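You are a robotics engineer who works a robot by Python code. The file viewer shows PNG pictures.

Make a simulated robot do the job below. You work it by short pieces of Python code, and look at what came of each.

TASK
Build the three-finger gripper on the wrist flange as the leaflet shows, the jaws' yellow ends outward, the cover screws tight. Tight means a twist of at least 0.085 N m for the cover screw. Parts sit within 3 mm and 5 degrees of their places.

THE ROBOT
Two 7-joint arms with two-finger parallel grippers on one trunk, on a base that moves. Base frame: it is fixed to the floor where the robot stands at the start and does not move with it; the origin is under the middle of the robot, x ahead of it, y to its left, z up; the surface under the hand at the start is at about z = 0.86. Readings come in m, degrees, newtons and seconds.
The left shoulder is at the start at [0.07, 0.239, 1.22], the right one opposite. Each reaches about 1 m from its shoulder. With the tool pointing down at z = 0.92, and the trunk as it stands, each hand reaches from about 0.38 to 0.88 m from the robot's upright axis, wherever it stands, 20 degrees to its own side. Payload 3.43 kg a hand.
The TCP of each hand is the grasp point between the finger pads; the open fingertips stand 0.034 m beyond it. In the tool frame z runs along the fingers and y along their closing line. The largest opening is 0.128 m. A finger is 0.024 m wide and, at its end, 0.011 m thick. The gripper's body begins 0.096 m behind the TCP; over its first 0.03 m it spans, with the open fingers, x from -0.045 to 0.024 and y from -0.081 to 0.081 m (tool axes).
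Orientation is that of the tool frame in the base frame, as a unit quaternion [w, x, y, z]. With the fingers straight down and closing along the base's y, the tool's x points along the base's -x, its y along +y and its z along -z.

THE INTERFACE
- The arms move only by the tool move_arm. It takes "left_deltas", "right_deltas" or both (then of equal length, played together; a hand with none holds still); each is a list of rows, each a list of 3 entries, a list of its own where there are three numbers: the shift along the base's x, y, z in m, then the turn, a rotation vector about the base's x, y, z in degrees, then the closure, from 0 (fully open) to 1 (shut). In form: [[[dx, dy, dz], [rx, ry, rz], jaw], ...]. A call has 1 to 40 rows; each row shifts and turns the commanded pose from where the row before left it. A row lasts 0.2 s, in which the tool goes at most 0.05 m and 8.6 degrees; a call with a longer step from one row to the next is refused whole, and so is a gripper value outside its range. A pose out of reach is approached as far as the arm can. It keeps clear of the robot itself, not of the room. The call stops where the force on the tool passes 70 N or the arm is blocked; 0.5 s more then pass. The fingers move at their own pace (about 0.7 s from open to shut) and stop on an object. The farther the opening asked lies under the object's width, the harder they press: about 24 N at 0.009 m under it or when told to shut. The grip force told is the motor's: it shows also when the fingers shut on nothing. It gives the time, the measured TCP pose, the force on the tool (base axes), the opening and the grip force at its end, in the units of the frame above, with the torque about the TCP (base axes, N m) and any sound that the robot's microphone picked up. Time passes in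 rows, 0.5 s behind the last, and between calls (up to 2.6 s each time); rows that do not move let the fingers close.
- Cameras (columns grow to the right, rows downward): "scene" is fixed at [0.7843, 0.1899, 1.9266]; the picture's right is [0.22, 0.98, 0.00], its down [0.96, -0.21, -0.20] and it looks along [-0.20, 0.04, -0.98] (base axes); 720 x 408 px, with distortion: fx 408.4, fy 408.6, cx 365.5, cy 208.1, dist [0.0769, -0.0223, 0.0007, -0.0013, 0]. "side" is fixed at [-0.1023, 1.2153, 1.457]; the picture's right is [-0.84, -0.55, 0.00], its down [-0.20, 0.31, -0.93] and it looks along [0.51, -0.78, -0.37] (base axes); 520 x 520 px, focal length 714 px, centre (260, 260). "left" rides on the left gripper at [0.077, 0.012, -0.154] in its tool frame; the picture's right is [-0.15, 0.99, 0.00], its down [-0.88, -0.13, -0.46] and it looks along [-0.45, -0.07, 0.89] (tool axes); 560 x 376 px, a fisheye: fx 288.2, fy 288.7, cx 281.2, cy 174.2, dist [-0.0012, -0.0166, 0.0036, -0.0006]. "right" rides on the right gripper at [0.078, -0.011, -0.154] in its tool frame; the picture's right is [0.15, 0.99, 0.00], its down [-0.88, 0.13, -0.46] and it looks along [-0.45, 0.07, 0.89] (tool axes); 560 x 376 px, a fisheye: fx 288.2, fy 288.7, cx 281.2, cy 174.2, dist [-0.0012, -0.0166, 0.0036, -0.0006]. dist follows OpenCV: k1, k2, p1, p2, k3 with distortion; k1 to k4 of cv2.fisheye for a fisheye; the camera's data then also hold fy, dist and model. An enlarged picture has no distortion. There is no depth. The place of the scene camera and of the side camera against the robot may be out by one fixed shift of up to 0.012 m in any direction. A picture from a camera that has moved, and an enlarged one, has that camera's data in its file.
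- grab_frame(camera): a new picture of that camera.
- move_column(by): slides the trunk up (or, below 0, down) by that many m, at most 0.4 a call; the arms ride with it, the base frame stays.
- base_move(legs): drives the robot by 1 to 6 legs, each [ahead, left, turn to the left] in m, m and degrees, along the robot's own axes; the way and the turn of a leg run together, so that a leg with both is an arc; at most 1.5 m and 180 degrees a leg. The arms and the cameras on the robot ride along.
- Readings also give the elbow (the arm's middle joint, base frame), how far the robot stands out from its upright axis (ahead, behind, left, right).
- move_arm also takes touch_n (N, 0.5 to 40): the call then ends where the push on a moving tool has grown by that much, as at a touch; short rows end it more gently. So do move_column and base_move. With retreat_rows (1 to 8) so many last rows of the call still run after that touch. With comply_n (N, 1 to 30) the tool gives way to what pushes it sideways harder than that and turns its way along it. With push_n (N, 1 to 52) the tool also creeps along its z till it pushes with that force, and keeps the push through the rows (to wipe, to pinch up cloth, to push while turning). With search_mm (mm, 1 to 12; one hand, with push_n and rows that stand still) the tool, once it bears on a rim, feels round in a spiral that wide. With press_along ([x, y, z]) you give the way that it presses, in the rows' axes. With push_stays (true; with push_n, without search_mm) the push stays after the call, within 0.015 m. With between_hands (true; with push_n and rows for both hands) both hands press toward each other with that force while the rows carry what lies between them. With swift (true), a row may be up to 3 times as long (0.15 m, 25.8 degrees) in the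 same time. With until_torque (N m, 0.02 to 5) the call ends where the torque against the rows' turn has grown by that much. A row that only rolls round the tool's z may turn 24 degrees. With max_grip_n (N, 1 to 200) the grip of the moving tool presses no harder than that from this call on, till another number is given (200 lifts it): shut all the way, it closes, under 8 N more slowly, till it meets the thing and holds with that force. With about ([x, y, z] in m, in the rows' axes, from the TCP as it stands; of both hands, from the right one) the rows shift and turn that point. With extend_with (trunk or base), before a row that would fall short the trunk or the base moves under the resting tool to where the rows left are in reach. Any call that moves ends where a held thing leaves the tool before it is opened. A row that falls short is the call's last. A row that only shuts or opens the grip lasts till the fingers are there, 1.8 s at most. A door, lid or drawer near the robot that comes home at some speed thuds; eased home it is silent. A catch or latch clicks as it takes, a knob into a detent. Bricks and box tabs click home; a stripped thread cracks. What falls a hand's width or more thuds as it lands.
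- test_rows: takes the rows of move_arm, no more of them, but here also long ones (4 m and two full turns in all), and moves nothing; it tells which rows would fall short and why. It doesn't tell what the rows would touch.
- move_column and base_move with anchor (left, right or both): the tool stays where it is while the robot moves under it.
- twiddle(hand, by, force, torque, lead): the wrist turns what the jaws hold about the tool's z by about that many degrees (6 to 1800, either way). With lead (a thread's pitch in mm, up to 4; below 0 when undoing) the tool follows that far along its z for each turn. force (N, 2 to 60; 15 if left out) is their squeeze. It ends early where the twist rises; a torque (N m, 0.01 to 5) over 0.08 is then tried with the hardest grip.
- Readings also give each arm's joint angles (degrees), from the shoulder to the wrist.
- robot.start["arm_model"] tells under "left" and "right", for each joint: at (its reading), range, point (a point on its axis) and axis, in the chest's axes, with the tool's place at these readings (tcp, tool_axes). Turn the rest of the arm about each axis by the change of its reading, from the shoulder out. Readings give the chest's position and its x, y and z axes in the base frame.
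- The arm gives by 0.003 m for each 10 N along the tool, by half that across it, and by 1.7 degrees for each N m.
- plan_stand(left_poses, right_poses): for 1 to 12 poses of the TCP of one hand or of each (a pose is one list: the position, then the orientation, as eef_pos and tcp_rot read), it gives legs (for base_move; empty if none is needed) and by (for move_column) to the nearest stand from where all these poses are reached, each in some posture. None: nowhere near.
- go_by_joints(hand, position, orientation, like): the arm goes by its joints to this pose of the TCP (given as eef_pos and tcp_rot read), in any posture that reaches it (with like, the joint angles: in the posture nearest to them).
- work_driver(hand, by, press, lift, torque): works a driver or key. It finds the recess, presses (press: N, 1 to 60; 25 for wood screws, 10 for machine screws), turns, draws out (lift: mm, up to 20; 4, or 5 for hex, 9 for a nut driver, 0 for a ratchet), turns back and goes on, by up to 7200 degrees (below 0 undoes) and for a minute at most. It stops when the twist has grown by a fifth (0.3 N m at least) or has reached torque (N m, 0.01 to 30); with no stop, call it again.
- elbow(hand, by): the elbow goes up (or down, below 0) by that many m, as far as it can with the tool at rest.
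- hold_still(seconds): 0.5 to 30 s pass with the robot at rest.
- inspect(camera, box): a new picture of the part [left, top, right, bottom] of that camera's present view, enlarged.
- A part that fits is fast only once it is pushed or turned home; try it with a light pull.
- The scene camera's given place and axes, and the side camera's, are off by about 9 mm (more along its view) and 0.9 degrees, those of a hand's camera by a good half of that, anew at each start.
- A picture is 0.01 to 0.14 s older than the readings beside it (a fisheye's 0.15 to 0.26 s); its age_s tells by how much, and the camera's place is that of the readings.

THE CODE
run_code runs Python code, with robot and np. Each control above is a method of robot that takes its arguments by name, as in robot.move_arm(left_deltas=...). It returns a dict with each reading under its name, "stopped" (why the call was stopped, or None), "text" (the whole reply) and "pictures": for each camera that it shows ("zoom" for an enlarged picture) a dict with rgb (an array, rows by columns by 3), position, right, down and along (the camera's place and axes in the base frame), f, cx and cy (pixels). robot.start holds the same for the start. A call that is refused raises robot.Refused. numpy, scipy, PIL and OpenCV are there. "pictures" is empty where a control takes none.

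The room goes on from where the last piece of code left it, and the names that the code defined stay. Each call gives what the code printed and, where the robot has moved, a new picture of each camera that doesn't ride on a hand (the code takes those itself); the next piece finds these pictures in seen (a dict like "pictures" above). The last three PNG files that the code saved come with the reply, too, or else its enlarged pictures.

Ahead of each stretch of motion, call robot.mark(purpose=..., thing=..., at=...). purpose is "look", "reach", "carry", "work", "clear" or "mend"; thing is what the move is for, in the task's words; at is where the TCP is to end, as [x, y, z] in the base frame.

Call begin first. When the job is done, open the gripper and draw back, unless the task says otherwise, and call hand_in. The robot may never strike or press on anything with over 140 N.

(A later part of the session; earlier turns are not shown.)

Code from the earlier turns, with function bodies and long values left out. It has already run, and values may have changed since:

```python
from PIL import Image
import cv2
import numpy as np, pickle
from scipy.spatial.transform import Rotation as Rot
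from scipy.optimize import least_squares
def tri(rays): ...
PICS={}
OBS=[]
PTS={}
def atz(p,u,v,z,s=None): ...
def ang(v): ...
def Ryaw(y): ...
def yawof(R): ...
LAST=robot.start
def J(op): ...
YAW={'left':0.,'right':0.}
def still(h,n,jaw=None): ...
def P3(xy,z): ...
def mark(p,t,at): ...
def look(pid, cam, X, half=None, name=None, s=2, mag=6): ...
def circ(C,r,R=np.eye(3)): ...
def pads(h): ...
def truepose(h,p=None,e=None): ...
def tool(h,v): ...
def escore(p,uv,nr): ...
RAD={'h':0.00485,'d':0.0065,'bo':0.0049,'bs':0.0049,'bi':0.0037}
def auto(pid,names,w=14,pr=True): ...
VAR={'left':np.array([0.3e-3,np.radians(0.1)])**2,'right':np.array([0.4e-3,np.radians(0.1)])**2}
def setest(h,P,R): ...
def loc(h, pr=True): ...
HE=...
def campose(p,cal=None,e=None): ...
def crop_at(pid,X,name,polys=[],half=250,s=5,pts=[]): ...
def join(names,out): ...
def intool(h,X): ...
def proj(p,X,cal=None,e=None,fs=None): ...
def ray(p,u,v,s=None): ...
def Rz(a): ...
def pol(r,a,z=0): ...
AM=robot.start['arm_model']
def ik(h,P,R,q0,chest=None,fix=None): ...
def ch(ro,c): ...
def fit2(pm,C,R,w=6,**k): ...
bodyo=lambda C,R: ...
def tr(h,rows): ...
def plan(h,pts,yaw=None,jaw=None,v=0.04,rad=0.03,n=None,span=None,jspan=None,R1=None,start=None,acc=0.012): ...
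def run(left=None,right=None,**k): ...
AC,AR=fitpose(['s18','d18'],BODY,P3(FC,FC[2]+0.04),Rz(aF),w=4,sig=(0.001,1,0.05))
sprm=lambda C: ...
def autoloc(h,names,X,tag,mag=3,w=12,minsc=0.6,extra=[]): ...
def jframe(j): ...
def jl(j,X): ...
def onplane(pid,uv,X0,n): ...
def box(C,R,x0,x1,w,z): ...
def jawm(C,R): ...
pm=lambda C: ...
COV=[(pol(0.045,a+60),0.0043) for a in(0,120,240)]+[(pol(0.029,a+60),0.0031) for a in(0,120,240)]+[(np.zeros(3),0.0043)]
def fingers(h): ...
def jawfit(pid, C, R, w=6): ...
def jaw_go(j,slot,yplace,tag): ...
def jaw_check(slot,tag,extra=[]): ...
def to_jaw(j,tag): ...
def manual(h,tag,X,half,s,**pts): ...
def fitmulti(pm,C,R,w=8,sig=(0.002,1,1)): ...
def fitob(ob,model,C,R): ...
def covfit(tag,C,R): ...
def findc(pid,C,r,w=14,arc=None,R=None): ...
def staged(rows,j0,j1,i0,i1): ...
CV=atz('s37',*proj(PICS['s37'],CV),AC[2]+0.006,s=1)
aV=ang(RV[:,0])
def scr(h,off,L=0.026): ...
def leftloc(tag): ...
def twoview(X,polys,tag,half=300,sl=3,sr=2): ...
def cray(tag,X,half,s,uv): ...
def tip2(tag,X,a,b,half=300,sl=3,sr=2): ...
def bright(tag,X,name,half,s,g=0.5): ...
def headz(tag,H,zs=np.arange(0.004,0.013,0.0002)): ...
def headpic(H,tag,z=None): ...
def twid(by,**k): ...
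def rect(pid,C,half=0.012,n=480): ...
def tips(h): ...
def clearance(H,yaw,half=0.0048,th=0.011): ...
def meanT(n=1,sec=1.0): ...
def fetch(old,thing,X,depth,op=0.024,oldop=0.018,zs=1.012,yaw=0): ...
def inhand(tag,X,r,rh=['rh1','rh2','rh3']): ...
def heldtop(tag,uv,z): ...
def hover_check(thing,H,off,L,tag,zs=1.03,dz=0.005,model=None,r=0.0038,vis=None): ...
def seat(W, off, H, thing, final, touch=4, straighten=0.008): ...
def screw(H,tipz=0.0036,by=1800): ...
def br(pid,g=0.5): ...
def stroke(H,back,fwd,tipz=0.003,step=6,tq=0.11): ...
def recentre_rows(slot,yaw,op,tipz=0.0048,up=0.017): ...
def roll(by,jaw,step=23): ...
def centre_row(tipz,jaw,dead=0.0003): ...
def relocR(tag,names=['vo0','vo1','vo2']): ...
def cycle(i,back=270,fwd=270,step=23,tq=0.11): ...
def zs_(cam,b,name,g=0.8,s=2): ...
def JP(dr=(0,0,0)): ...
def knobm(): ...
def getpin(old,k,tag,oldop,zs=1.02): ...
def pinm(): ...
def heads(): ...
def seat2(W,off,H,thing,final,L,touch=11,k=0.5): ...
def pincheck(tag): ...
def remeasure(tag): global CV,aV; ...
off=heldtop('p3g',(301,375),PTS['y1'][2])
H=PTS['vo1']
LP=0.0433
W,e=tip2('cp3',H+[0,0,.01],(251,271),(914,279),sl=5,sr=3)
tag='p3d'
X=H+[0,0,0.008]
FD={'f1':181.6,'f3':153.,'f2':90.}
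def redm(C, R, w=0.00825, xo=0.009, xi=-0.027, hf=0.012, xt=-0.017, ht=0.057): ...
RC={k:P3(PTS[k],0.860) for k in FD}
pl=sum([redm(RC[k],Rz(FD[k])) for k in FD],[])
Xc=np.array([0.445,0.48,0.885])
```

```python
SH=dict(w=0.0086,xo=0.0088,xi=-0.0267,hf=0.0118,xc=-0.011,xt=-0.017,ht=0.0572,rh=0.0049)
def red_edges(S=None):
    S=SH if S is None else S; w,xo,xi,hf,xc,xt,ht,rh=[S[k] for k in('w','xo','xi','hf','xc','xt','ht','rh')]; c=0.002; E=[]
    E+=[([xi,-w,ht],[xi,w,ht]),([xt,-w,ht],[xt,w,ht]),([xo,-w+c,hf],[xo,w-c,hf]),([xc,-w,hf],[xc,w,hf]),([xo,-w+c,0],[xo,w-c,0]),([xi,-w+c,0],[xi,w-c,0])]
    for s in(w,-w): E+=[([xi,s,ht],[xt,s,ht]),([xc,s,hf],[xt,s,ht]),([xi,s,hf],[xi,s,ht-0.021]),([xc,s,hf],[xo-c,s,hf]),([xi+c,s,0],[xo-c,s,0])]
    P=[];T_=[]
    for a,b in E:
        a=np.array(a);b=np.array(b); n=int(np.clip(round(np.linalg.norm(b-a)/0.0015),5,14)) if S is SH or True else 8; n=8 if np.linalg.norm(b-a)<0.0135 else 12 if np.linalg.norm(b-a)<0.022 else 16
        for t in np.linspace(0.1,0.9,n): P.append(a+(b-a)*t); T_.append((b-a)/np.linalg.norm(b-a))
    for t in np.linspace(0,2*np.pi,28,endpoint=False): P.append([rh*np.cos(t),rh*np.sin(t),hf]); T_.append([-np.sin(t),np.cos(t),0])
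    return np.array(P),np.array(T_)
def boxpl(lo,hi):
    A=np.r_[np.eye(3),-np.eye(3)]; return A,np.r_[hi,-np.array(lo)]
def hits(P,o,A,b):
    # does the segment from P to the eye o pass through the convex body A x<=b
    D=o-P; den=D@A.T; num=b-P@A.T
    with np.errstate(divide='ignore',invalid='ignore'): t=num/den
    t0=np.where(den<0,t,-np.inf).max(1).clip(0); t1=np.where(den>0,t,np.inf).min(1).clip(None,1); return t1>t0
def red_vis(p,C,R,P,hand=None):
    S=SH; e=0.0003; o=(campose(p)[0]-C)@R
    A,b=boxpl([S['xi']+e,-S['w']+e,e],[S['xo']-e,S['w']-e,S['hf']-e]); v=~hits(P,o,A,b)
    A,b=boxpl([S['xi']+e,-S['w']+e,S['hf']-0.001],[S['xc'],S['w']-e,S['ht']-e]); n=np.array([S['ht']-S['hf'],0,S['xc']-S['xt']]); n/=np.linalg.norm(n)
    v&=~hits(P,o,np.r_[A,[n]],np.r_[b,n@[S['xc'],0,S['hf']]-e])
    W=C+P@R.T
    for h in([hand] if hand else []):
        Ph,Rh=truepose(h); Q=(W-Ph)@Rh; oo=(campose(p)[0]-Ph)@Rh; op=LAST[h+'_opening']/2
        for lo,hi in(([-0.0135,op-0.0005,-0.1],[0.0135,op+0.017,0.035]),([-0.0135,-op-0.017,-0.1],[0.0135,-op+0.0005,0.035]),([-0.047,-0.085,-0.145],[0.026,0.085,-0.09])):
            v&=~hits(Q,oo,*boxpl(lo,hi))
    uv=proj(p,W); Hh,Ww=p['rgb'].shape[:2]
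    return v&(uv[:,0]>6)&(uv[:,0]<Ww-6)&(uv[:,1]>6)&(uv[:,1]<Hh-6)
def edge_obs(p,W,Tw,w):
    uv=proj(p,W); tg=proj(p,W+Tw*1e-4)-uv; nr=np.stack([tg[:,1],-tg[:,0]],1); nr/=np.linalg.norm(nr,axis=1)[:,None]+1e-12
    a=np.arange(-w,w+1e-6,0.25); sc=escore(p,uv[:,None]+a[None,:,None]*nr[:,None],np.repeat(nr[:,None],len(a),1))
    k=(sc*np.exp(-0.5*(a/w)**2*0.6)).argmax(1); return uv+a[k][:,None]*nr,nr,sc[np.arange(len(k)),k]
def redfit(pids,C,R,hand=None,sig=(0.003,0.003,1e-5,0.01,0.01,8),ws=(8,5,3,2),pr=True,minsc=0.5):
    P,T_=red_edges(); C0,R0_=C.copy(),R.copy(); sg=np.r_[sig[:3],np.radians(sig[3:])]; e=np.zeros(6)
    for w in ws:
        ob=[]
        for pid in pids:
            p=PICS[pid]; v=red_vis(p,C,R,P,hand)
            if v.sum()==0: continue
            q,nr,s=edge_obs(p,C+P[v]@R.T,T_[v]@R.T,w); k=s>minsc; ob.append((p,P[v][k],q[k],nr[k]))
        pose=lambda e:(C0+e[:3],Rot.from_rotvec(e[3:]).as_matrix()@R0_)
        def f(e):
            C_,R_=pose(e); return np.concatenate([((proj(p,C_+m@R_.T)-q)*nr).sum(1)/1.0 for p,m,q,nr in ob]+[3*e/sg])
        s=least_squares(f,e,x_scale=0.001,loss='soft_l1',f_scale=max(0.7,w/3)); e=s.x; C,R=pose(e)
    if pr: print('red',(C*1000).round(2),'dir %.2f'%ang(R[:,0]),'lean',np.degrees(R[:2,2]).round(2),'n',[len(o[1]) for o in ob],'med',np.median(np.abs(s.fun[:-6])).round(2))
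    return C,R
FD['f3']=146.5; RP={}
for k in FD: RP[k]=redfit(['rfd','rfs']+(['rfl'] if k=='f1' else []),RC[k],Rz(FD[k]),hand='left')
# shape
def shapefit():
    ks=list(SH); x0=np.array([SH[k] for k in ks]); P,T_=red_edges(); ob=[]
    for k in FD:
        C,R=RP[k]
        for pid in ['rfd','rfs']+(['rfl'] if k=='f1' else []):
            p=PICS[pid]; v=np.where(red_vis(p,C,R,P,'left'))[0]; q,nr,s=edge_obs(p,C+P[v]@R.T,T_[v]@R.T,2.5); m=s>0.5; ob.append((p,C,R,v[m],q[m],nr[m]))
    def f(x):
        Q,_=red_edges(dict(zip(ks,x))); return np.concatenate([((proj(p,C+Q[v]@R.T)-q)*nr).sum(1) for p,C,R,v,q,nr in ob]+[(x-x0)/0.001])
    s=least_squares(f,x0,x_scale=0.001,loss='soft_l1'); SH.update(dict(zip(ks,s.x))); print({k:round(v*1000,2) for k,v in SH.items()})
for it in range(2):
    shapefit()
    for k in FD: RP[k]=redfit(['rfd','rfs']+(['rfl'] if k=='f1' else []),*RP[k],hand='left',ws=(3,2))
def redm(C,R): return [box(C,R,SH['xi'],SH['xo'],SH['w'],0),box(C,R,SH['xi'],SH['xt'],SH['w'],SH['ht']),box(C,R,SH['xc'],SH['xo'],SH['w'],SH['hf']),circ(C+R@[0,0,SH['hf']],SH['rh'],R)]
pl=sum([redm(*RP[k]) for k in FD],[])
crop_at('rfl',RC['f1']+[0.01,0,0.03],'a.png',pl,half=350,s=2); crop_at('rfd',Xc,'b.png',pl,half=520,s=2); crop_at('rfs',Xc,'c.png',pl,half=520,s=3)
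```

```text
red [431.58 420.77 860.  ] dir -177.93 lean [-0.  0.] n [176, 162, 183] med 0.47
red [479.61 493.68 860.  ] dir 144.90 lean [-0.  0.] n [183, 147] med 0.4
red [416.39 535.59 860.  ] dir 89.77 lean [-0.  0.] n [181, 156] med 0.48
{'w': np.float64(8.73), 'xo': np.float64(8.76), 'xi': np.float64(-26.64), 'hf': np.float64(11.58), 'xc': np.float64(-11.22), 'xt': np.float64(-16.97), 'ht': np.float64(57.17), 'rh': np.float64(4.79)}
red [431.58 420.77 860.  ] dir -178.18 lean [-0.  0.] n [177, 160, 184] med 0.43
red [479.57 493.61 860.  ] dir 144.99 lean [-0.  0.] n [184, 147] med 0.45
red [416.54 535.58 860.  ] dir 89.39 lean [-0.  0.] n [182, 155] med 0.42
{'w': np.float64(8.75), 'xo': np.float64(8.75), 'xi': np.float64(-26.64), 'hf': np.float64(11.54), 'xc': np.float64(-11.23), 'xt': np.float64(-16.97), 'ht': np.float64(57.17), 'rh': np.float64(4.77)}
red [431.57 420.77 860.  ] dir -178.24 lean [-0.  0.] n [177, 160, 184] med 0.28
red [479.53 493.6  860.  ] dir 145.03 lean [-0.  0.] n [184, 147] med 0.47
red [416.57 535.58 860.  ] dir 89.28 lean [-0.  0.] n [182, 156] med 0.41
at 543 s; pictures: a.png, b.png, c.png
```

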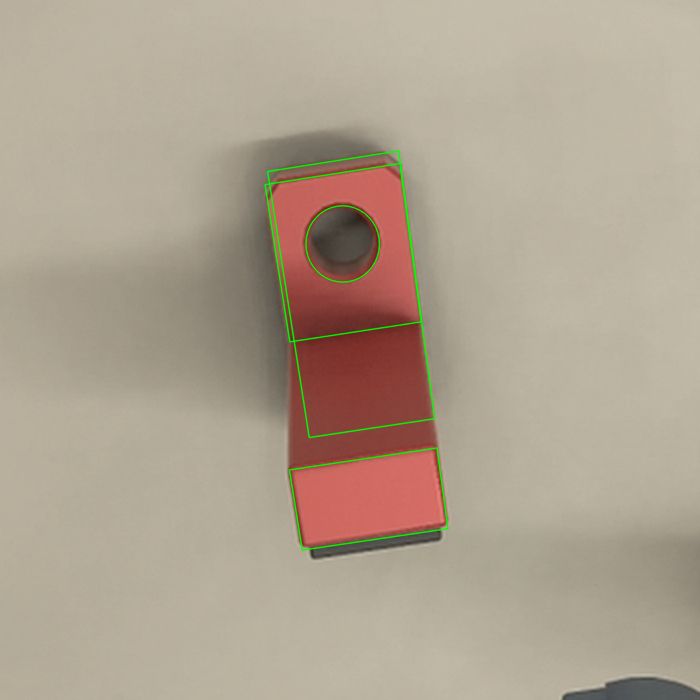

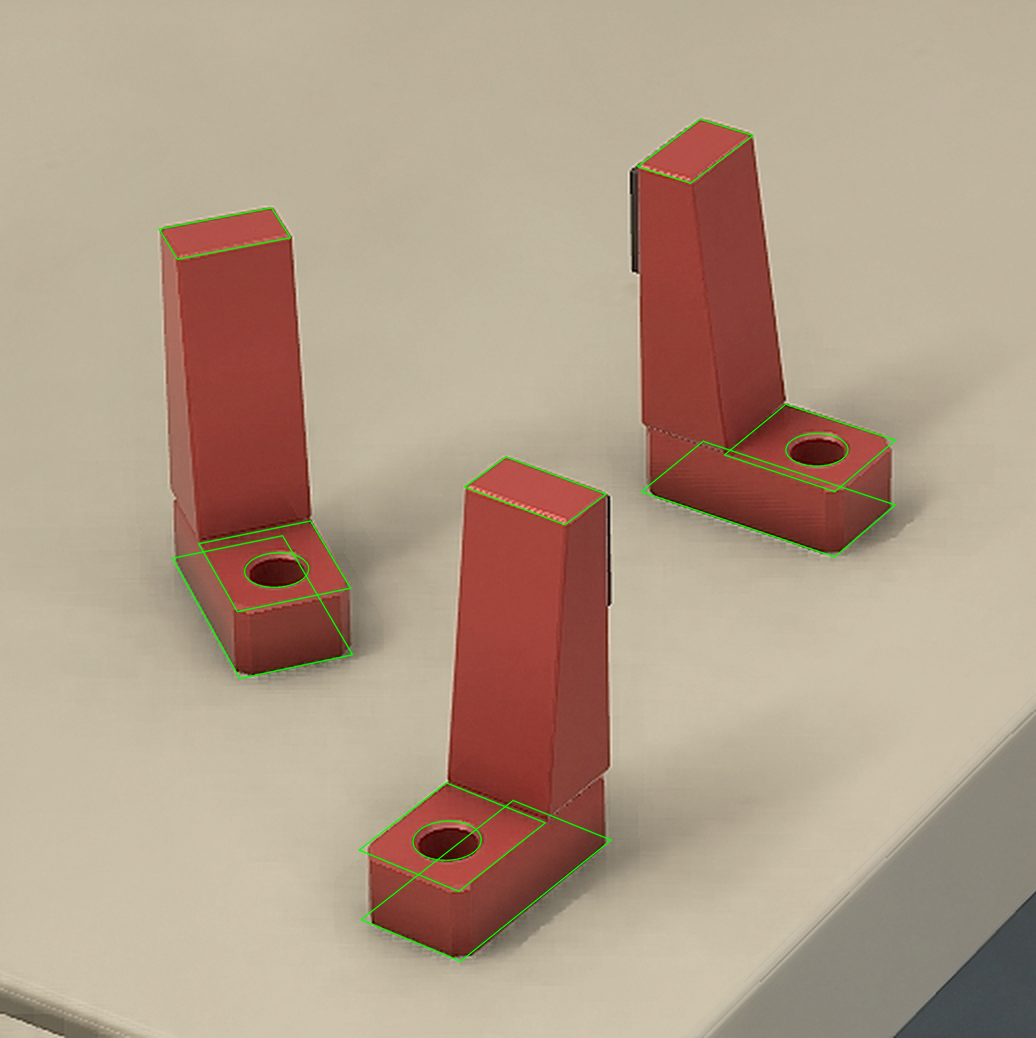

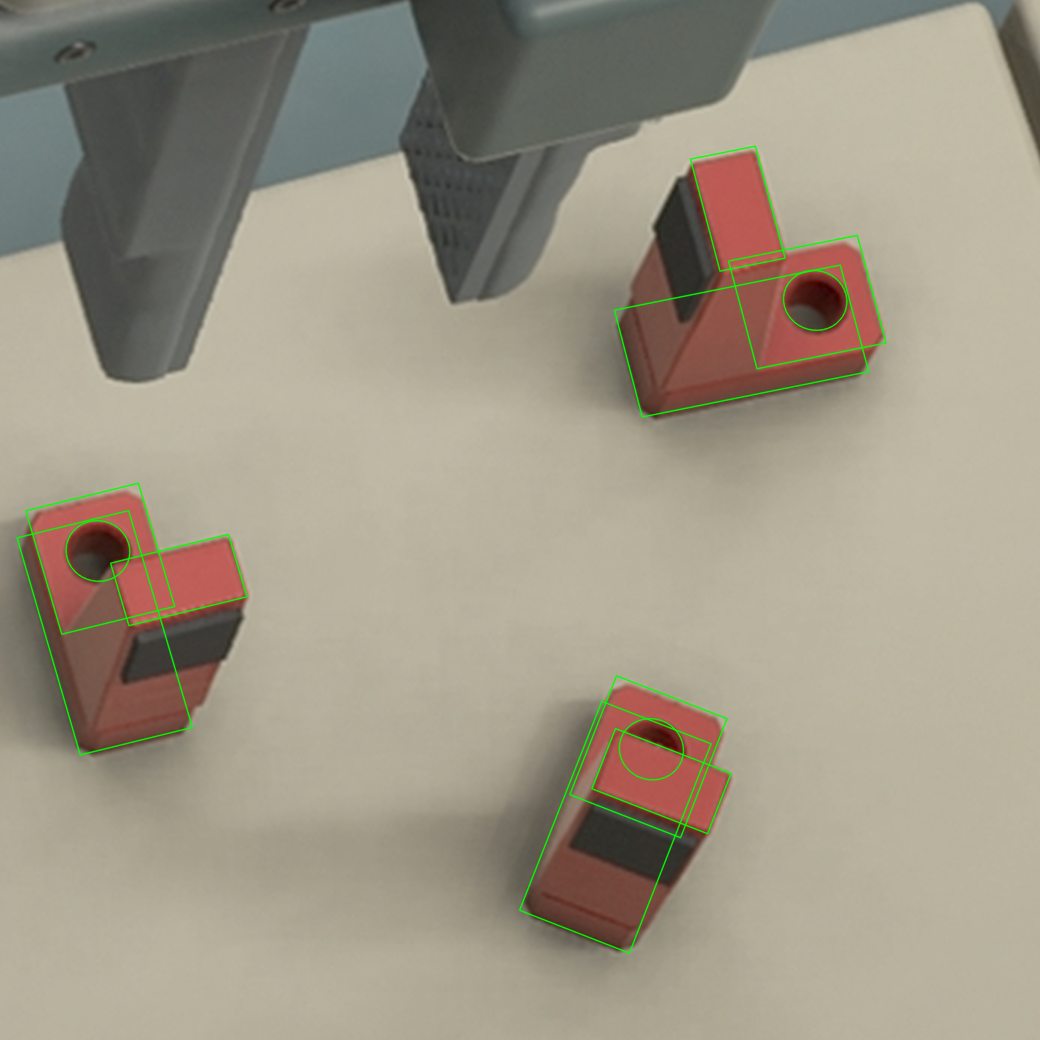

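```python
GO=np.array([-0.020,0,0.061]); ZJ=0.9475
def gpose(C,d): return C+Rz(d)@GO
slots={'C':aV+240,'B':aV+120,'A':aV}
def chain(h,seq):
    P,R=truepose(h); y=YAW[h]; rows=[]
    for X,yy in seq:
        n=max(1,int(np.ceil(abs(yy-y)/60)))
        for i in range(n): rows.append([((np.array(X)-P)/n).tolist(),[0,0,(yy-y)/n],0.5])
        P=np.array(X); y=yy
    t=robot.test_rows(**{h+'_deltas':rows}); print(len(rows),t['text']); return t
seq=[]
for k,s,y0,y1,zc in(('f1','C',1.8,63,1.045),('f3','B',-35,-57,1.05),('f2','A',-90.7,-177,1.08)):
    g=gpose(RP[k][0],ang(RP[k][1][:,0])); t=gpose(CV+pol(0.045,slots[s],ZJ-CV[2]),slots[s])
    seq+=[(P3(g,1.0),y0),(g,y0),(P3(g,zc-0.03),y0),(P3(t,zc),y1),(t,y1),(P3(t,1.06),y1)]
    print(k,g*1000,t*1000)
chain('left',seq)
chain('right',[((0.4947,0.166,1.03),0),((0.46,-0.09,1.04),0)])
print(robot.start['arm_model']['left'].keys() if isinstance(robot.start['arm_model']['left'],dict) else 0)
```

```text
f1 [451.561  421.3842 920.9988] [ 529.688   147.0202 1008.5   ]
f3 [495.9235 482.1408 920.9995] [ 527.3325  190.2574 1008.5   ]
f2 [416.3155 515.586  920.9972] [ 565.9547  170.6787 1008.5   ]
21 left hand would fall short: row 5, 6, 7, 8, 12, 13, 14, 15, 17, 19, 20, 21 (row 5: the arm would meet the other arm; short by 0.13 m and 28.0 degrees; the last pose is in reach with the trunk moved by -0.1 m; with extend_with the robot looks for a place from which the rows are in reach)
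2 every row is in reach
dict_keys(['at', 'range', 'point', 'axis', 'slides', 'tcp', 'tool_axes'])
at 543 s; pictures: scene, side
```

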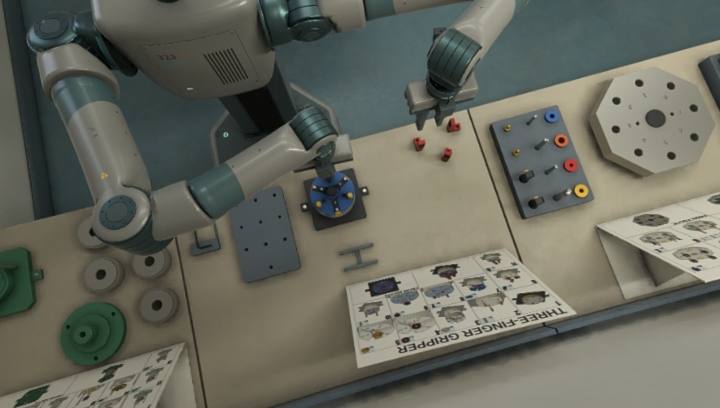

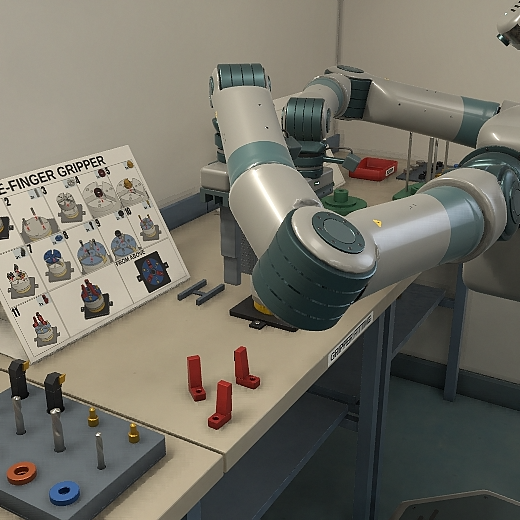

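```python
print(AM['left']['range']); q0=np.array(LAST['left_joint angles']); print(q0)
def show(P,y):
    out=[]
    for j3 in(20,40,60,80):
        q=q0.copy()
        for f in np.linspace(0.2,1,5):
            q,e=ik('left',truepose('left')[0]*(1-f)+np.array(P)*f,Ryaw(2+(y-2)*f),q,None,(2,q0[2]*(1-f)+j3*f))
        out.append(q.round().astype(int).tolist() if e<0.5 else None)
    print(np.round(np.array(P)*1000),y,out)
for X,y in [seq[i] for i in(1,3,4,7,10,13,15,16)]: show(X,y)
show(seq[13][0],89.3); show(seq[16][0],3); show(seq[7][0],145)
```

```text
[[-66.0, 170.0], [-23.0, 147.0], [-147.0, 147.0], [2.0, 144.0], [-164.0, 164.0], [-115.0, 115.0], [-172.0, 172.0]]
[ -12.3   93.    42.7  131.3  113.2 -110.    48.8]
[452. 421. 921.] 1.8 [[-5, 75, 20, 137, 90, -111, 46], [-33, 84, 40, 137, 92, -99, 46], [-55, 86, 60, 137, 92, -95, 46], [-76, 86, 80, 137, 92, -93, 45]]
[ 530.  147. 1045.] 63 [[-19, 167, 20, 132, 150, -38, 103], [-30, 149, 40, 132, 127, -55, 129], [-44, 139, 60, 132, 118, -71, 141], [-60, 135, 80, 132, 113, -85, 147]]
[ 530.  147. 1008.] 63 [[-24, 168, 20, 134, 143, -33, 110], [-35, 149, 40, 134, 120, -52, 135], [-49, 139, 60, 134, 112, -70, 144], [-65, 135, 80, 134, 108, -84, 150]]
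[496. 482. 921.] -35 [[-8, 79, 20, 124, 87, -106, -4], [-34, 85, 40, 124, 90, -97, -4], [-56, 87, 60, 124, 91, -95, -4], [-77, 87, 80, 124, 91, -93, -4]]
[ 527.  190. 1008.] -57 [[-24, 157, 20, 135, 131, -39, -4], [-35, 140, 40, 135, 116, -59, 13], [-50, 132, 60, 135, 110, -74, 20], [-65, 128, 80, 135, 108, -86, 24]]
[416. 516. 921.] -90.7 [None, [4, 49, 41, 129, 74, -147, -75], [-44, 71, 60, 129, 88, -109, -67], [-73, 74, 80, 129, 91, -98, -67]]
[ 566.  171. 1080.] -177 [[-19, 163, 20, 124, 150, -48, -141], [-29, 146, 40, 124, 130, -63, -119], [-43, 137, 60, 124, 121, -77, -108], [-58, 133, 80, 124, 116, -90, -102]]
[ 566.  171. 1008.] -177 [[-27, 162, 20, 128, 138, -38, -131], [-38, 145, 40, 128, 119, -57, -111], [-52, 136, 60, 128, 111, -73, -103], [-67, 132, 80, 128, 106, -86, -98]]
[416. 516. 921.] 89.3 [None, [4, 49, 41, 129, 74, -147, 106], [-44, 71, 60, 129, 88, -109, 113], [-73, 74, 80, 129, 91, -98, 113]]
[ 566.  171. 1008.] 3 [[-27, 162, 20, 128, 138, -38, 49], [-38, 145, 40, 128, 119, -57, 69], [-52, 136, 60, 128, 111, -73, 77], [-67, 132, 80, 128, 106, -86, 82]]
[496. 482. 921.] 145 [[-8, 79, 20, 124, 88, -106, 176], [-34, 85, 40, 124, 90, -97, 176], [-56, 87, 60, 124, 91, -95, 176], [-77, 87, 80, 124, 91, -93, 176]]
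at 543 s; pictures: none, as the robot has not moved
```

```python
PK=np.array([0.555,-0.09,0.985]); yk=14
R_=Ryaw(yk); o=PK+R_@HE['right'][0]; Rc=R_@HE['right'][1]
for s in slots.values():
    c=(CV+pol(0.045,s,0.01)-o)@Rc; th=np.arctan2(np.hypot(*c[:2]),c[2]); print((288*th*(1-0.0166*th**4)*c[:2]/np.hypot(*c[:2])+[281,174]).round())
P=truepose('right')[0]; mark('clear','yellow pin',PK)
run(right=[[[0,0,0.0035],[0,0,0],1.0]]+still('right',1,J(0.017)))
P=truepose('right')[0]; setest('right',P3(P,0.9876),truepose('right')[1]); P=truepose('right')[0]
r=run(right=plan('right',[P3(P,1.025),np.array([0.53,0.03,1.025]),PK],yk,0.0,rad=0.025,span=(1,3),jspan=(1,3)))
look('pk','right',np.array([0.53,-0.03,0.876]),mag=2.0); auto('pk',['rs1','rs2','rs3','rh1','rh2','rh3'],w=8); loc('right')
FREE=[]; remeasure('pks'); LV=['sh0','sh1']; leftloc('pkl'); look('pkr','right',AC+[0,0,0.015],mag=5)
pl=JP()+sum([[(circ(PTS[k],0.006),(255,0,0)),(circ(PTS[k]+[0,0,0.02],0.0047),(0,255,255))] for k in('vo0','vo1','vo2')],[])
crop_at('pkr',AC+[0,0,0.015],'a.png',pl,half=450,s=2); crop_at('pkl',AC,'b.png',pl,half=450,s=2); crop_at('pks',AC,'c.png',pl,half=450,s=3)
```

```text
[500. 207.]
[533. 222.]
[484. 263.]
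r t 543.9 est [494.6 166.6 985.7] yaw 0.03 [-0.02  0.02] read-pred [-0.1  0.6 -5.4] [-0.11  0.11  0.1 ] F [0.4, -0.9, 0.0] T [-0.01, -0.04, -0.01] op 0.0163 g 0.0 stop: None
r t 546.6 est [555.  -88.8 983.5] yaw 13.91 [-0.09 -0.01] read-pred [ 0.   1.6 -2. ] [-0.23 -0.03 -0.22] F [0.1, -0.3, 0.3] T [0.01, -0.01, 0.0] op 0.1261 g 0.1 stop: None
pk [('rs1', [-4.0, -0.2], np.float64(1.56)), ('rs2', [-4.0, -0.6], np.float64(1.64)), ('rs3', [8.6, -9.0], np.float64(0.48)), ('rh1', [-4.8, -0.0], np.float64(1.44)), ('rh2', [-5.0, -0.4], np.float64(1.58)), ('rh3', [-5.4, -1.4], np.float64(1.65))]
loc right [554.06 -86.66 984.37] yaw 13.69 [0.04 0.05] shift [-0.94  2.17  0.84] [ 0.13  0.06 -0.23] res {'rs1': 0.2, 'rs2': 0.2, 'rs3': 14.8, 'rh1': 0.3, 'rh2': 0.4, 'rh3': 0.7}
fit [540.83 169.47 945.25] yaw 2.78 zaxis [-0. -0.] res [0.5, 4.5, 0.2]
cover [ 0.8234 -0.2037  6.    ] 2.7788325859459544
pkl [('sh0', [0.2, -2.0], 1.02), ('sh1', [0.2, -1.2], 0.98)]
loc left [ 452.88  419.91 1068.1 ] yaw 1.90 [-0.03 -0.12] shift [ 0.33 -0.17  0.14] [-0.01 -0.01  0.01] res {'f1': 0.3, 'f3': 0.3, 'sh0': 0.5, 'sh1': 0.4}
at 547 s; pictures: scene, side, a.png, b.png, c.png
```

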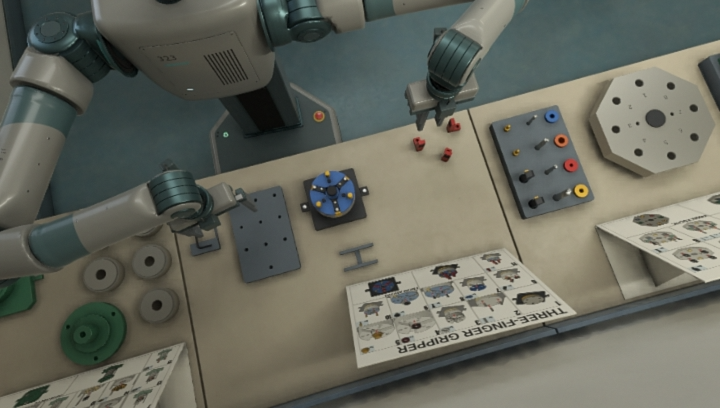

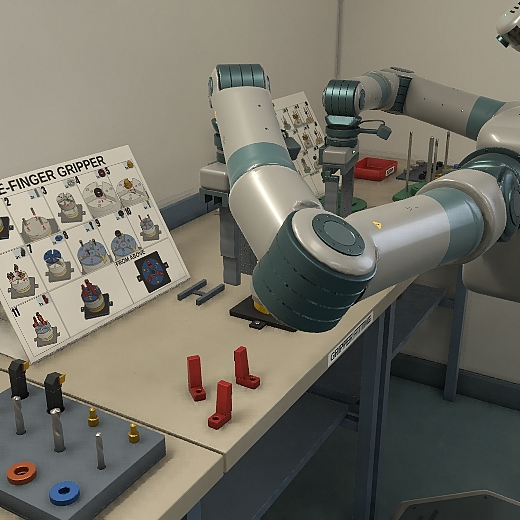

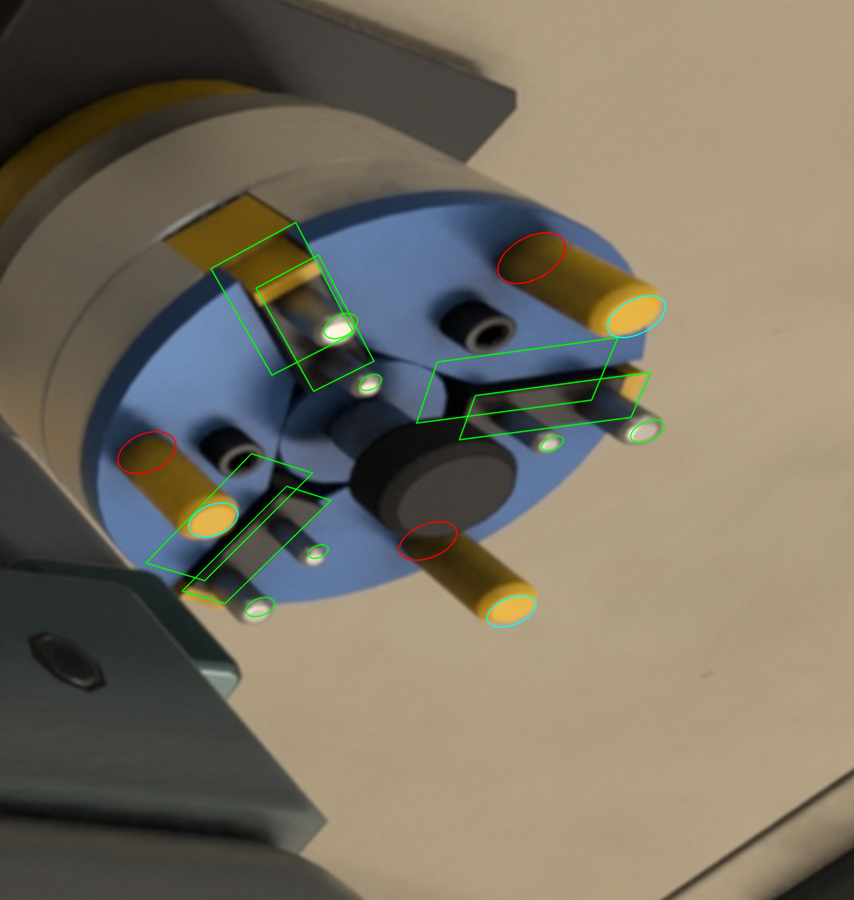

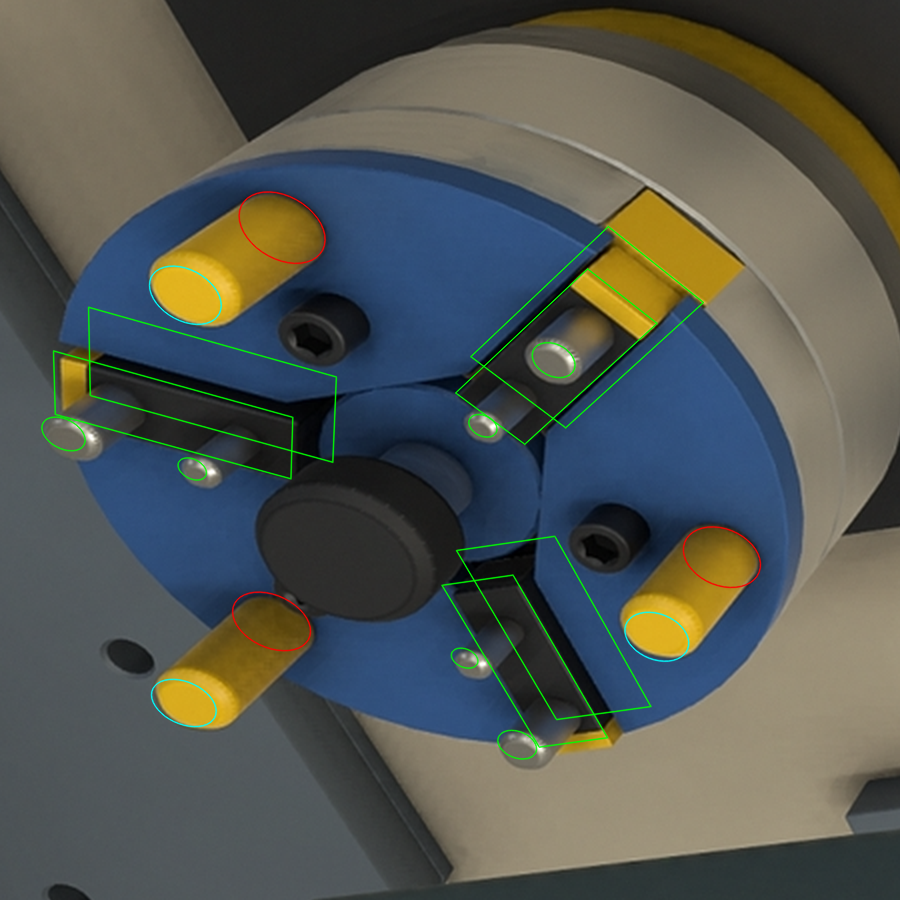

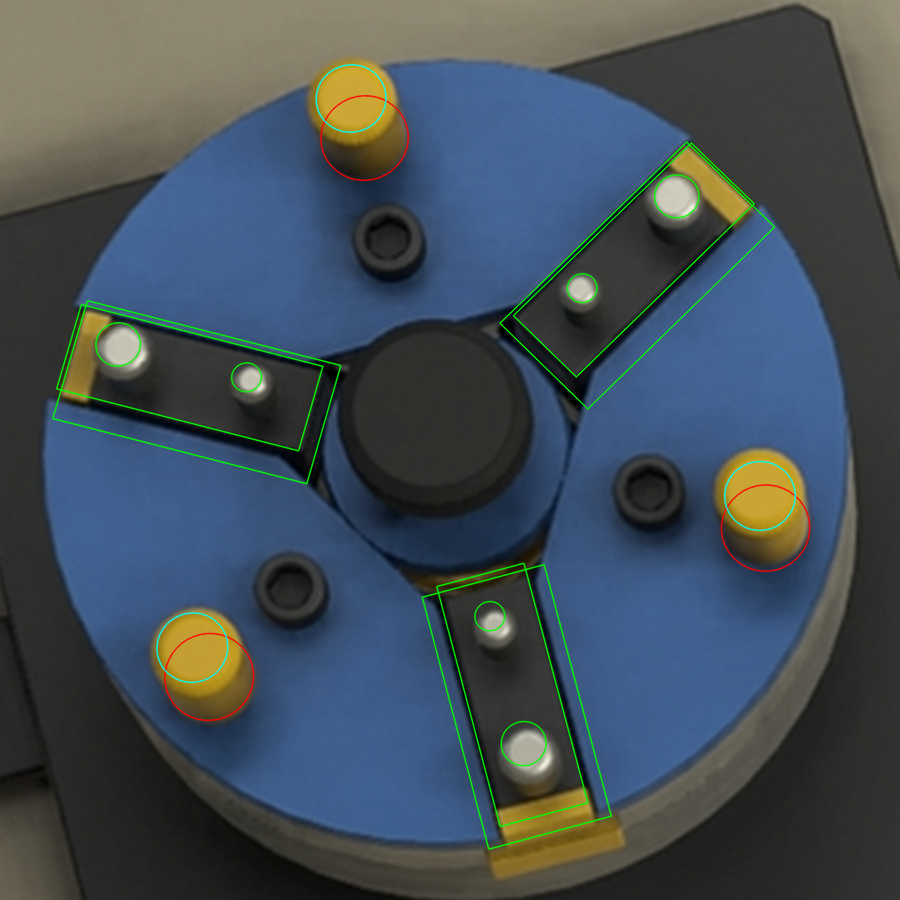

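```python
CV=np.array([0.54095,0.16935,CV[2]]); aV=3.2
for i in range(3): PTS['vo%d'%i]=CV+Rz(aV)@COV[i][0]; PTS['vi%d'%i]=CV+Rz(aV)@COV[3+i][0]
heads(); OBS[:]=[o for o in OBS if not(o[0]=='pk' and o[1]=='rs3')]; VAR['right'][0]=0.5e-6; loc('right',pr=False)
slots={'C':aV+240,'B':aV+120,'A':aV}
RAD['yt']=0.0047; RAD['kt']=0.0104
for s in slots: RAD['g%sb'%s]=0.0028; RAD['g%ss'%s]=0.0018
def seed():
    for s,a in slots.items():
        PTS['g%sb'%s]=CV+pol(0.045,a,0.0112); PTS['g%ss'%s]=CV+pol(0.027,a,0.0112)
    for i in range(3): PTS['yt%d'%i]=PTS['vo%d'%i]+[0,0,0.0197]
    PTS['kt']=CV+[0,0,0.021]
seed(); GN=['g%s%s'%(s,k) for s in 'ABC' for k in 'bs']; YN=['yt0','yt1','yt2']
def measure(pids,names,w=5):
    out={}
    for k in names:
        rays=[];inf=[]
        for pid in pids:
            c,b,s=findc(pid,PTS[k],RAD[k.rstrip('0123456789')],w); rays.append(ray(pid,*c,s=1)); inf.append((b.round(1).tolist(),round(float(s),2)))
        X,e=tri(rays); out[k]=X; d=X-CV; print(k,(X*1000).round(2),'r %.2f a %.2f h %.2f'%(np.hypot(*d[:2])*1000,ang(d),d[2]*1000),(np.array(e)*1000).round(2),inf)
    return out
M=measure(['pks','pkl','pkr'],GN+YN+['kt'])
```

```text
gAb [587.14 172.42 957.08] r 46.29 a 3.80 h 11.36 [0.09 0.68 0.66] [([1.8, 2.8], 1.48), ([3.0, 1.0], 0.92), ([-0.8, 4.0], 1.18)]
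gAs [569.24 171.63 957.21] r 28.39 a 4.61 h 11.49 [0.22 0.64 0.63] [([2.0, 2.8], 1.6), ([4.0, 1.6], 1.2), ([-0.2, 4.6], 1.31)]
gBb [517.03 206.8  957.67] r 44.44 a 122.57 h 11.96 [0.35 0.43 0.39] [([0.6, 1.0], 1.52), ([-2.0, 4.8], 1.15), ([-0.6, 1.4], 1.09)]
gBs [526.58 192.51 956.85] r 27.25 a 121.82 h 11.14 [0.48 0.51 0.47] [([0.4, 0.6], 1.68), ([4.0, -0.4], 1.15), ([0.4, 2.2], 1.27)]
gCb [521.2  130.58 957.08] r 43.51 a -116.99 h 11.36 [0.25 0.7  0.8 ] [([3.0, 0.2], 1.58), ([5.2, -1.0], 0.8), ([1.6, 4.4], 1.62)]
gCs [529.22 146.47 957.2 ] r 25.71 a -117.14 h 11.48 [0.29 0.71 0.71] [([2.4, 0.4], 1.69), ([4.4, -1.0], 1.17), ([2.2, 4.0], 1.7)]
yt0 [560.53 209.84 965.77] r 44.98 a 64.19 h 20.06 [0.62 0.12 0.55] [([0.6, -3.6], 1.09), ([-0.4, -0.8], 1.11), ([1.0, -0.0], 0.89)]
yt1 [495.93 167.76 965.49] r 45.05 a -177.97 h 19.77 [0.54 0.26 0.43] [([2.6, -2.0], 1.0), ([2.4, 0.4], 1.11), ([0.4, 0.6], 0.98)]
yt2 [565.5  132.55 965.97] r 44.24 a -56.29 h 20.25 [0.59 0.25 0.48] [([1.6, -2.4], 1.05), ([2.2, 0.8], 1.05), ([1.6, 2.0], 1.34)]
kt [540.94 169.44 967.78] r 0.09 a 95.34 h 22.06 [0.09 0.11 0.1 ] [([-0.2, -0.6], 0.78), ([-1.8, 1.8], 0.56), ([2.8, 2.2], 0.95)]
at 547 s; pictures: none, as the robot has not moved
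```

```python
ims=[]
for k in GN:
    X=P3(M[k],CV[2]+0.0112); im=rect('pks',X,half=0.007,n=260); cv2.drawMarker(im,(130,130),(255,0,255),cv2.MARKER_CROSS,10,1); ims.append(im)
    best=[(round(rr*1000,1),round(float(findc('pks',X,rr,2.5)[2]),2),((atz('pks',*findc('pks',X,rr,2.5)[0],X[2],s=1)-X)[:2]*1000).round(2).tolist()) for rr in (np.arange(0.0022,0.0042,0.0003) if k[-1]=='b' else np.arange(0.0012,0.0032,0.0003))]
    print(k,best)
ims2=[]
for k in GN:
    X=M[k]; im=rect('pkl',X,half=0.007,n=260); cv2.drawMarker(im,(130,130),(255,0,255),cv2.MARKER_CROSS,10,1); ims2.append(im)
ims3=[]
for k in GN:
    X=M[k]; im=rect('pkr',X,half=0.007,n=260); cv2.drawMarker(im,(130,130),(255,0,255),cv2.MARKER_CROSS,10,1); ims3.append(im)
Image.fromarray(np.vstack([np.hstack(ims),np.hstack(ims2),np.hstack(ims3)])).save('a.png')
```

```text
gAb [(np.float64(2.2), 1.07, [-0.71, -0.38]), (np.float64(2.5), 1.27, [-0.45, -0.36]), (np.float64(2.8), 1.48, [0.03, -0.05]), (np.float64(3.1), 1.53, [0.08, -0.22]), (np.float64(3.4), 1.48, [0.39, -0.69]), (np.float64(3.7), 1.43, [0.55, -0.73]), (np.float64(4.0), 1.27, [0.58, -0.57])]
gAs [(np.float64(1.2), 1.2, [-0.51, -0.59]), (np.float64(1.5), 1.44, [-0.08, -0.19]), (np.float64(1.8), 1.6, [-0.0, -0.2]), (np.float64(2.1), 1.58, [0.08, -0.22]), (np.float64(2.4), 1.52, [0.43, -0.54]), (np.float64(2.7), 1.4, [0.51, -0.56]), (np.float64(3.0), 1.16, [0.44, -0.46])]
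gBb [(np.float64(2.2), 1.19, [-1.14, -0.3]), (np.float64(2.5), 1.35, [-0.19, 0.5]), (np.float64(2.8), 1.52, [-0.31, 0.36]), (np.float64(3.1), 1.55, [-0.28, 0.1]), (np.float64(3.4), 1.52, [-0.0, -0.21]), (np.float64(3.7), 1.46, [0.14, -0.32]), (np.float64(4.0), 1.28, [-0.08, 0.22])]
gBs [(np.float64(1.2), 1.27, [0.52, -0.15]), (np.float64(1.5), 1.53, [-0.14, -0.43]), (np.float64(1.8), 1.68, [-0.16, -0.51]), (np.float64(2.1), 1.62, [-0.14, -0.43]), (np.float64(2.4), 1.49, [0.3, -0.77]), (np.float64(2.7), 1.34, [0.3, -0.77]), (np.float64(3.0), 1.16, [-0.3, -1.14])]
gCb [(np.float64(2.2), 1.15, [-0.82, -0.79]), (np.float64(2.5), 1.38, [-0.17, -0.17]), (np.float64(2.8), 1.58, [-0.17, -0.17]), (np.float64(3.1), 1.61, [-0.17, -0.17]), (np.float64(3.4), 1.5, [0.12, -0.4]), (np.float64(3.7), 1.39, [0.38, -0.78]), (np.float64(4.0), 1.31, [0.15, -1.06])]
gCs [(np.float64(1.2), 1.26, [-0.68, -0.56]), (np.float64(1.5), 1.55, [-0.02, -0.28]), (np.float64(1.8), 1.69, [-0.1, -0.27]), (np.float64(2.1), 1.62, [-0.02, -0.28]), (np.float64(2.4), 1.52, [0.42, -0.62]), (np.float64(2.7), 1.38, [0.42, -0.62]), (np.float64(3.0), 1.11, [0.33, -0.6])]
at 547 s; pictures: a.png
```

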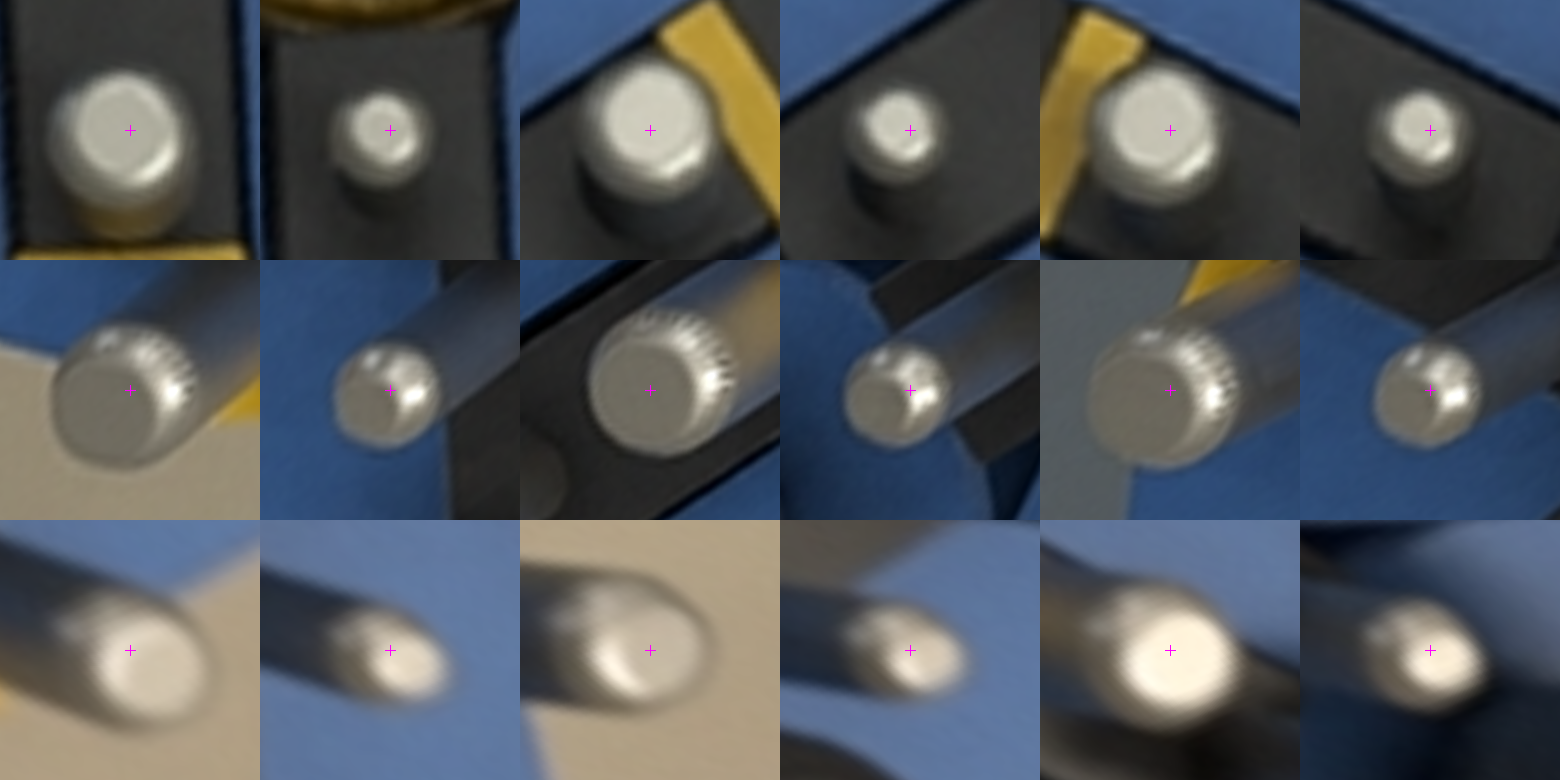

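```python
UV={'pks':[(123,125),(121,125),(131,121),(115,124),(117,121),(117,124)],'pkl':[(104,148),(112,145),(121,134),(100,141),(102,143),(108,143)],'pkr':[(157,152),(155,148),(140,128),(155,141),(140,143),(145,144)]}
for i,k in enumerate(GN):
    rays=[]
    for pid in UV:
        X=P3(M[k],CV[2]+0.0112) if pid=='pks' else M[k]; u,v=UV[pid][i]; W=X+np.array([(v-129.5),(u-129.5),0])*0.014/259; o=campose(PICS[pid])[0]; rays.append((o,(W-o)/np.linalg.norm(W-o)))
    X,e=tri(rays); d=X-CV; PTS[k]=X; print(k,(X*1000).round(2),'r %.2f a %.2f h %.2f'%(np.hypot(*d[:2])*1000,ang(d),d[2]*1000),(np.array(e)*1000).round(2))
for s in 'ABC': d=PTS['g%sb'%s]-PTS['g%ss'%s]; print(s,ang(d),np.linalg.norm(d)*1000)
for k in YN+['kt']: PTS[k]=M[k]
```

```text
gAb [587.35 172.06 958.26] r 46.48 a 3.34 h 12.55 [0.19 0.12 0.28]
gAs [569.49 171.34 958.2 ] r 28.61 a 4.00 h 12.48 [0.24 0.2  0.23]
gBb [516.92 206.79 958.11] r 44.49 a 122.69 h 12.39 [0.08 0.12 0.11]
gBs [526.68 191.8  958.04] r 26.60 a 122.44 h 12.32 [0.12 0.14 0.2 ]
gCb [521.4  129.99 958.04] r 43.95 a -116.41 h 12.32 [0.35 0.11 0.31]
gCs [529.5  145.99 958.09] r 26.02 a -116.11 h 12.37 [0.28 0.18 0.24]
A 2.2827661420869294 17.88109166060993
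B 123.04834685331059 17.88615926314214
C -116.84304938463123 17.927340551558974
at 547 s; pictures: none, as the robot has not moved
```

```python
ZJ=0.9481
def redlook(tag,C,R,h='left',mag=4):
    X=C+R@[-0.008,0,0.025]; look(tag,h,X,mag=mag); br(tag,0.7); return X
def atred(k,tag):
    C,R=RP[k]; X=redlook(tag,C,R); C2,R2=redfit([tag],C,R,hand='left',sig=(0.003,0.003,0.0015,0.01,0.01,1),ws=(12,8,5,3,2))
    print('in tool',(intool('left',C2+R2@GO)*1000).round(2),'yaw diff %.2f'%((ang(R2[:,0])-180-yawof(truepose('left')[1])+180)%360-180))
    crop_at(tag,X,'a.png',redm(C2,R2)+pads('left'),half=450,s=2); return C2,R2
C,R=RP['f1']; d=ang(R[:,0])%360; g=gpose(C,d); mark('reach','red finger',g)
r=run(left=plan('left',[P3(g,0.99),g],d-180,J(0.033),rad=0.03,span=(0,1)))
C2,R2=atred('f1','r1a')
```

```text
l t 548.6 est [451.4 422.2 921.9] yaw 1.75 [-0.02 -0.02] read-pred [-0.3  1.7  1.9] [-0.11 -0.12 -0.04] F [0.5, 0.1, 0.1] T [0.04, 0.02, 0.02] op 0.0333 g 0.0 stop: None
red [431.22 420.33 860.9 ] dir -178.64 lean [-0.  0.] n [176] med 0.68
in tool [ 0.27 -1.39  0.  ] yaw diff -0.39
at 549 s; pictures: scene, side, a.png
```

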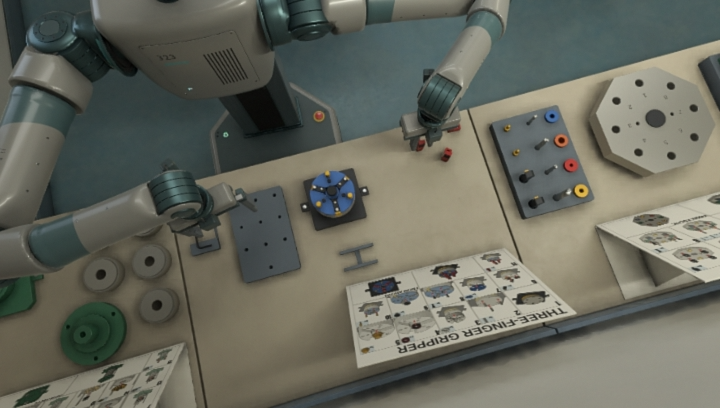

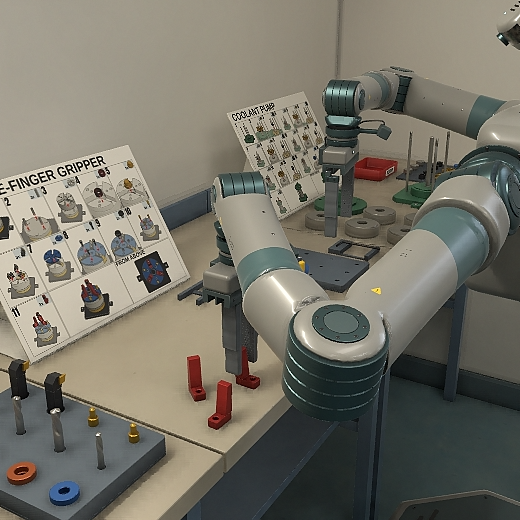

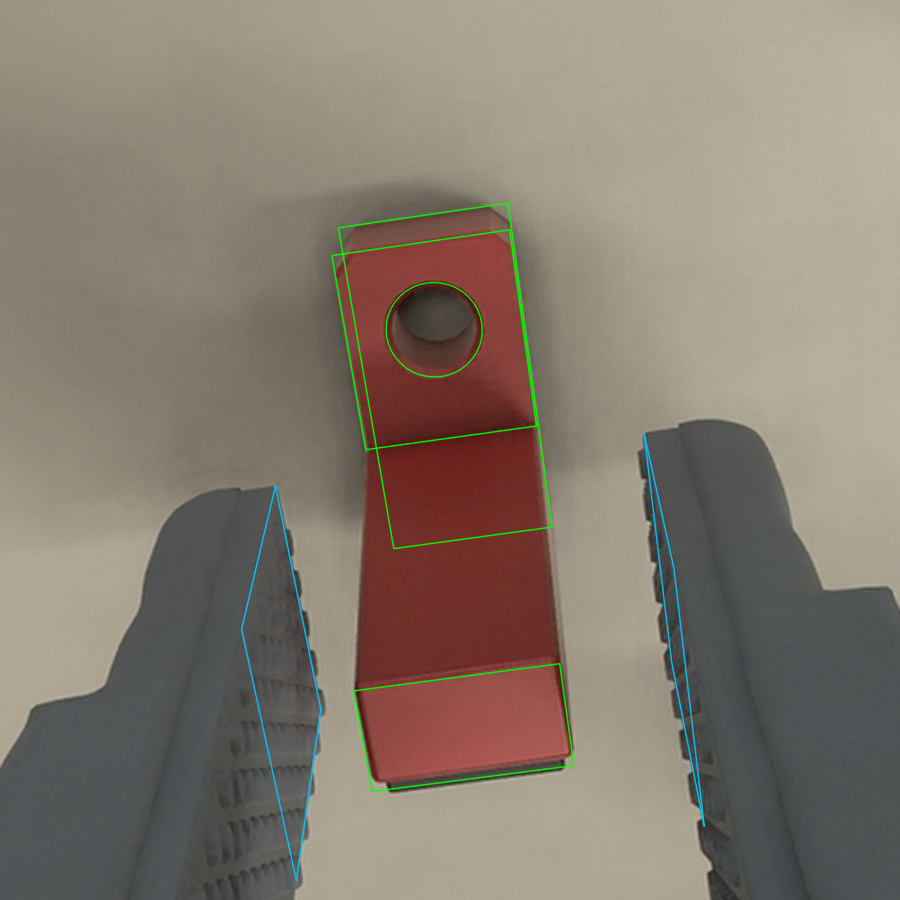

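```python
def closeon(k,tag,C2,R2):
    P,Rh=truepose('left'); C,R=RP[k]; e=intool('left',C2+R2@GO)
    setest('left',P+(C-C2),Rh)
    rows=([[(Rh@np.array([0,e[1]*0.85,0])).tolist(),[0,0,0],J(0.027)]] if abs(e[1])>0.0009 else [])+still('left',1,1.0)
    run(left=rows,max_grip_n=200)
    X=redlook(tag,C,R); look(tag+'d','side',X); br(tag+'d',0.7)
    C3,R3=redfit([tag],C,R,hand='left',sig=(0.003,0.003,0.001,1,1,2),ws=(10,6,4,2.5,2))
    P,Rh=truepose('left'); IH=((C3-P)@Rh,Rh.T@R3); print('IH',IH[0]*1000,np.degrees(Rot.from_matrix(IH[1]@(Ryaw(0).T@Rz(180)).T).as_rotvec()).round(2))
    crop_at(tag,X,'a.png',redm(C3,R3)+pads('left'),half=450,s=2); crop_at(tag+'d',X,'b.png',redm(C3,R3),half=400,s=2); return IH
IH=closeon('f1','r1b',C2,R2)
```

```text
l t 549.3 est [451.4 421.6 921.6] yaw 1.75 [-0.04 -0.02] read-pred [-1.2  0.5  1.7] [-0.09  0.02 -0.03] F [0.0, -0.3, 0.5] T [0.0, 0.02, -0.01] op 0.0166 g 24.2 stop: None
red [430.96 421.14 860.31] dir -178.62 lean [1.45 0.47] n [113] med 0.48
IH [20.4774  0.1565 61.2622] [0.39 1.48 0.36]
at 549 s; pictures: scene, side, a.png, b.png
```

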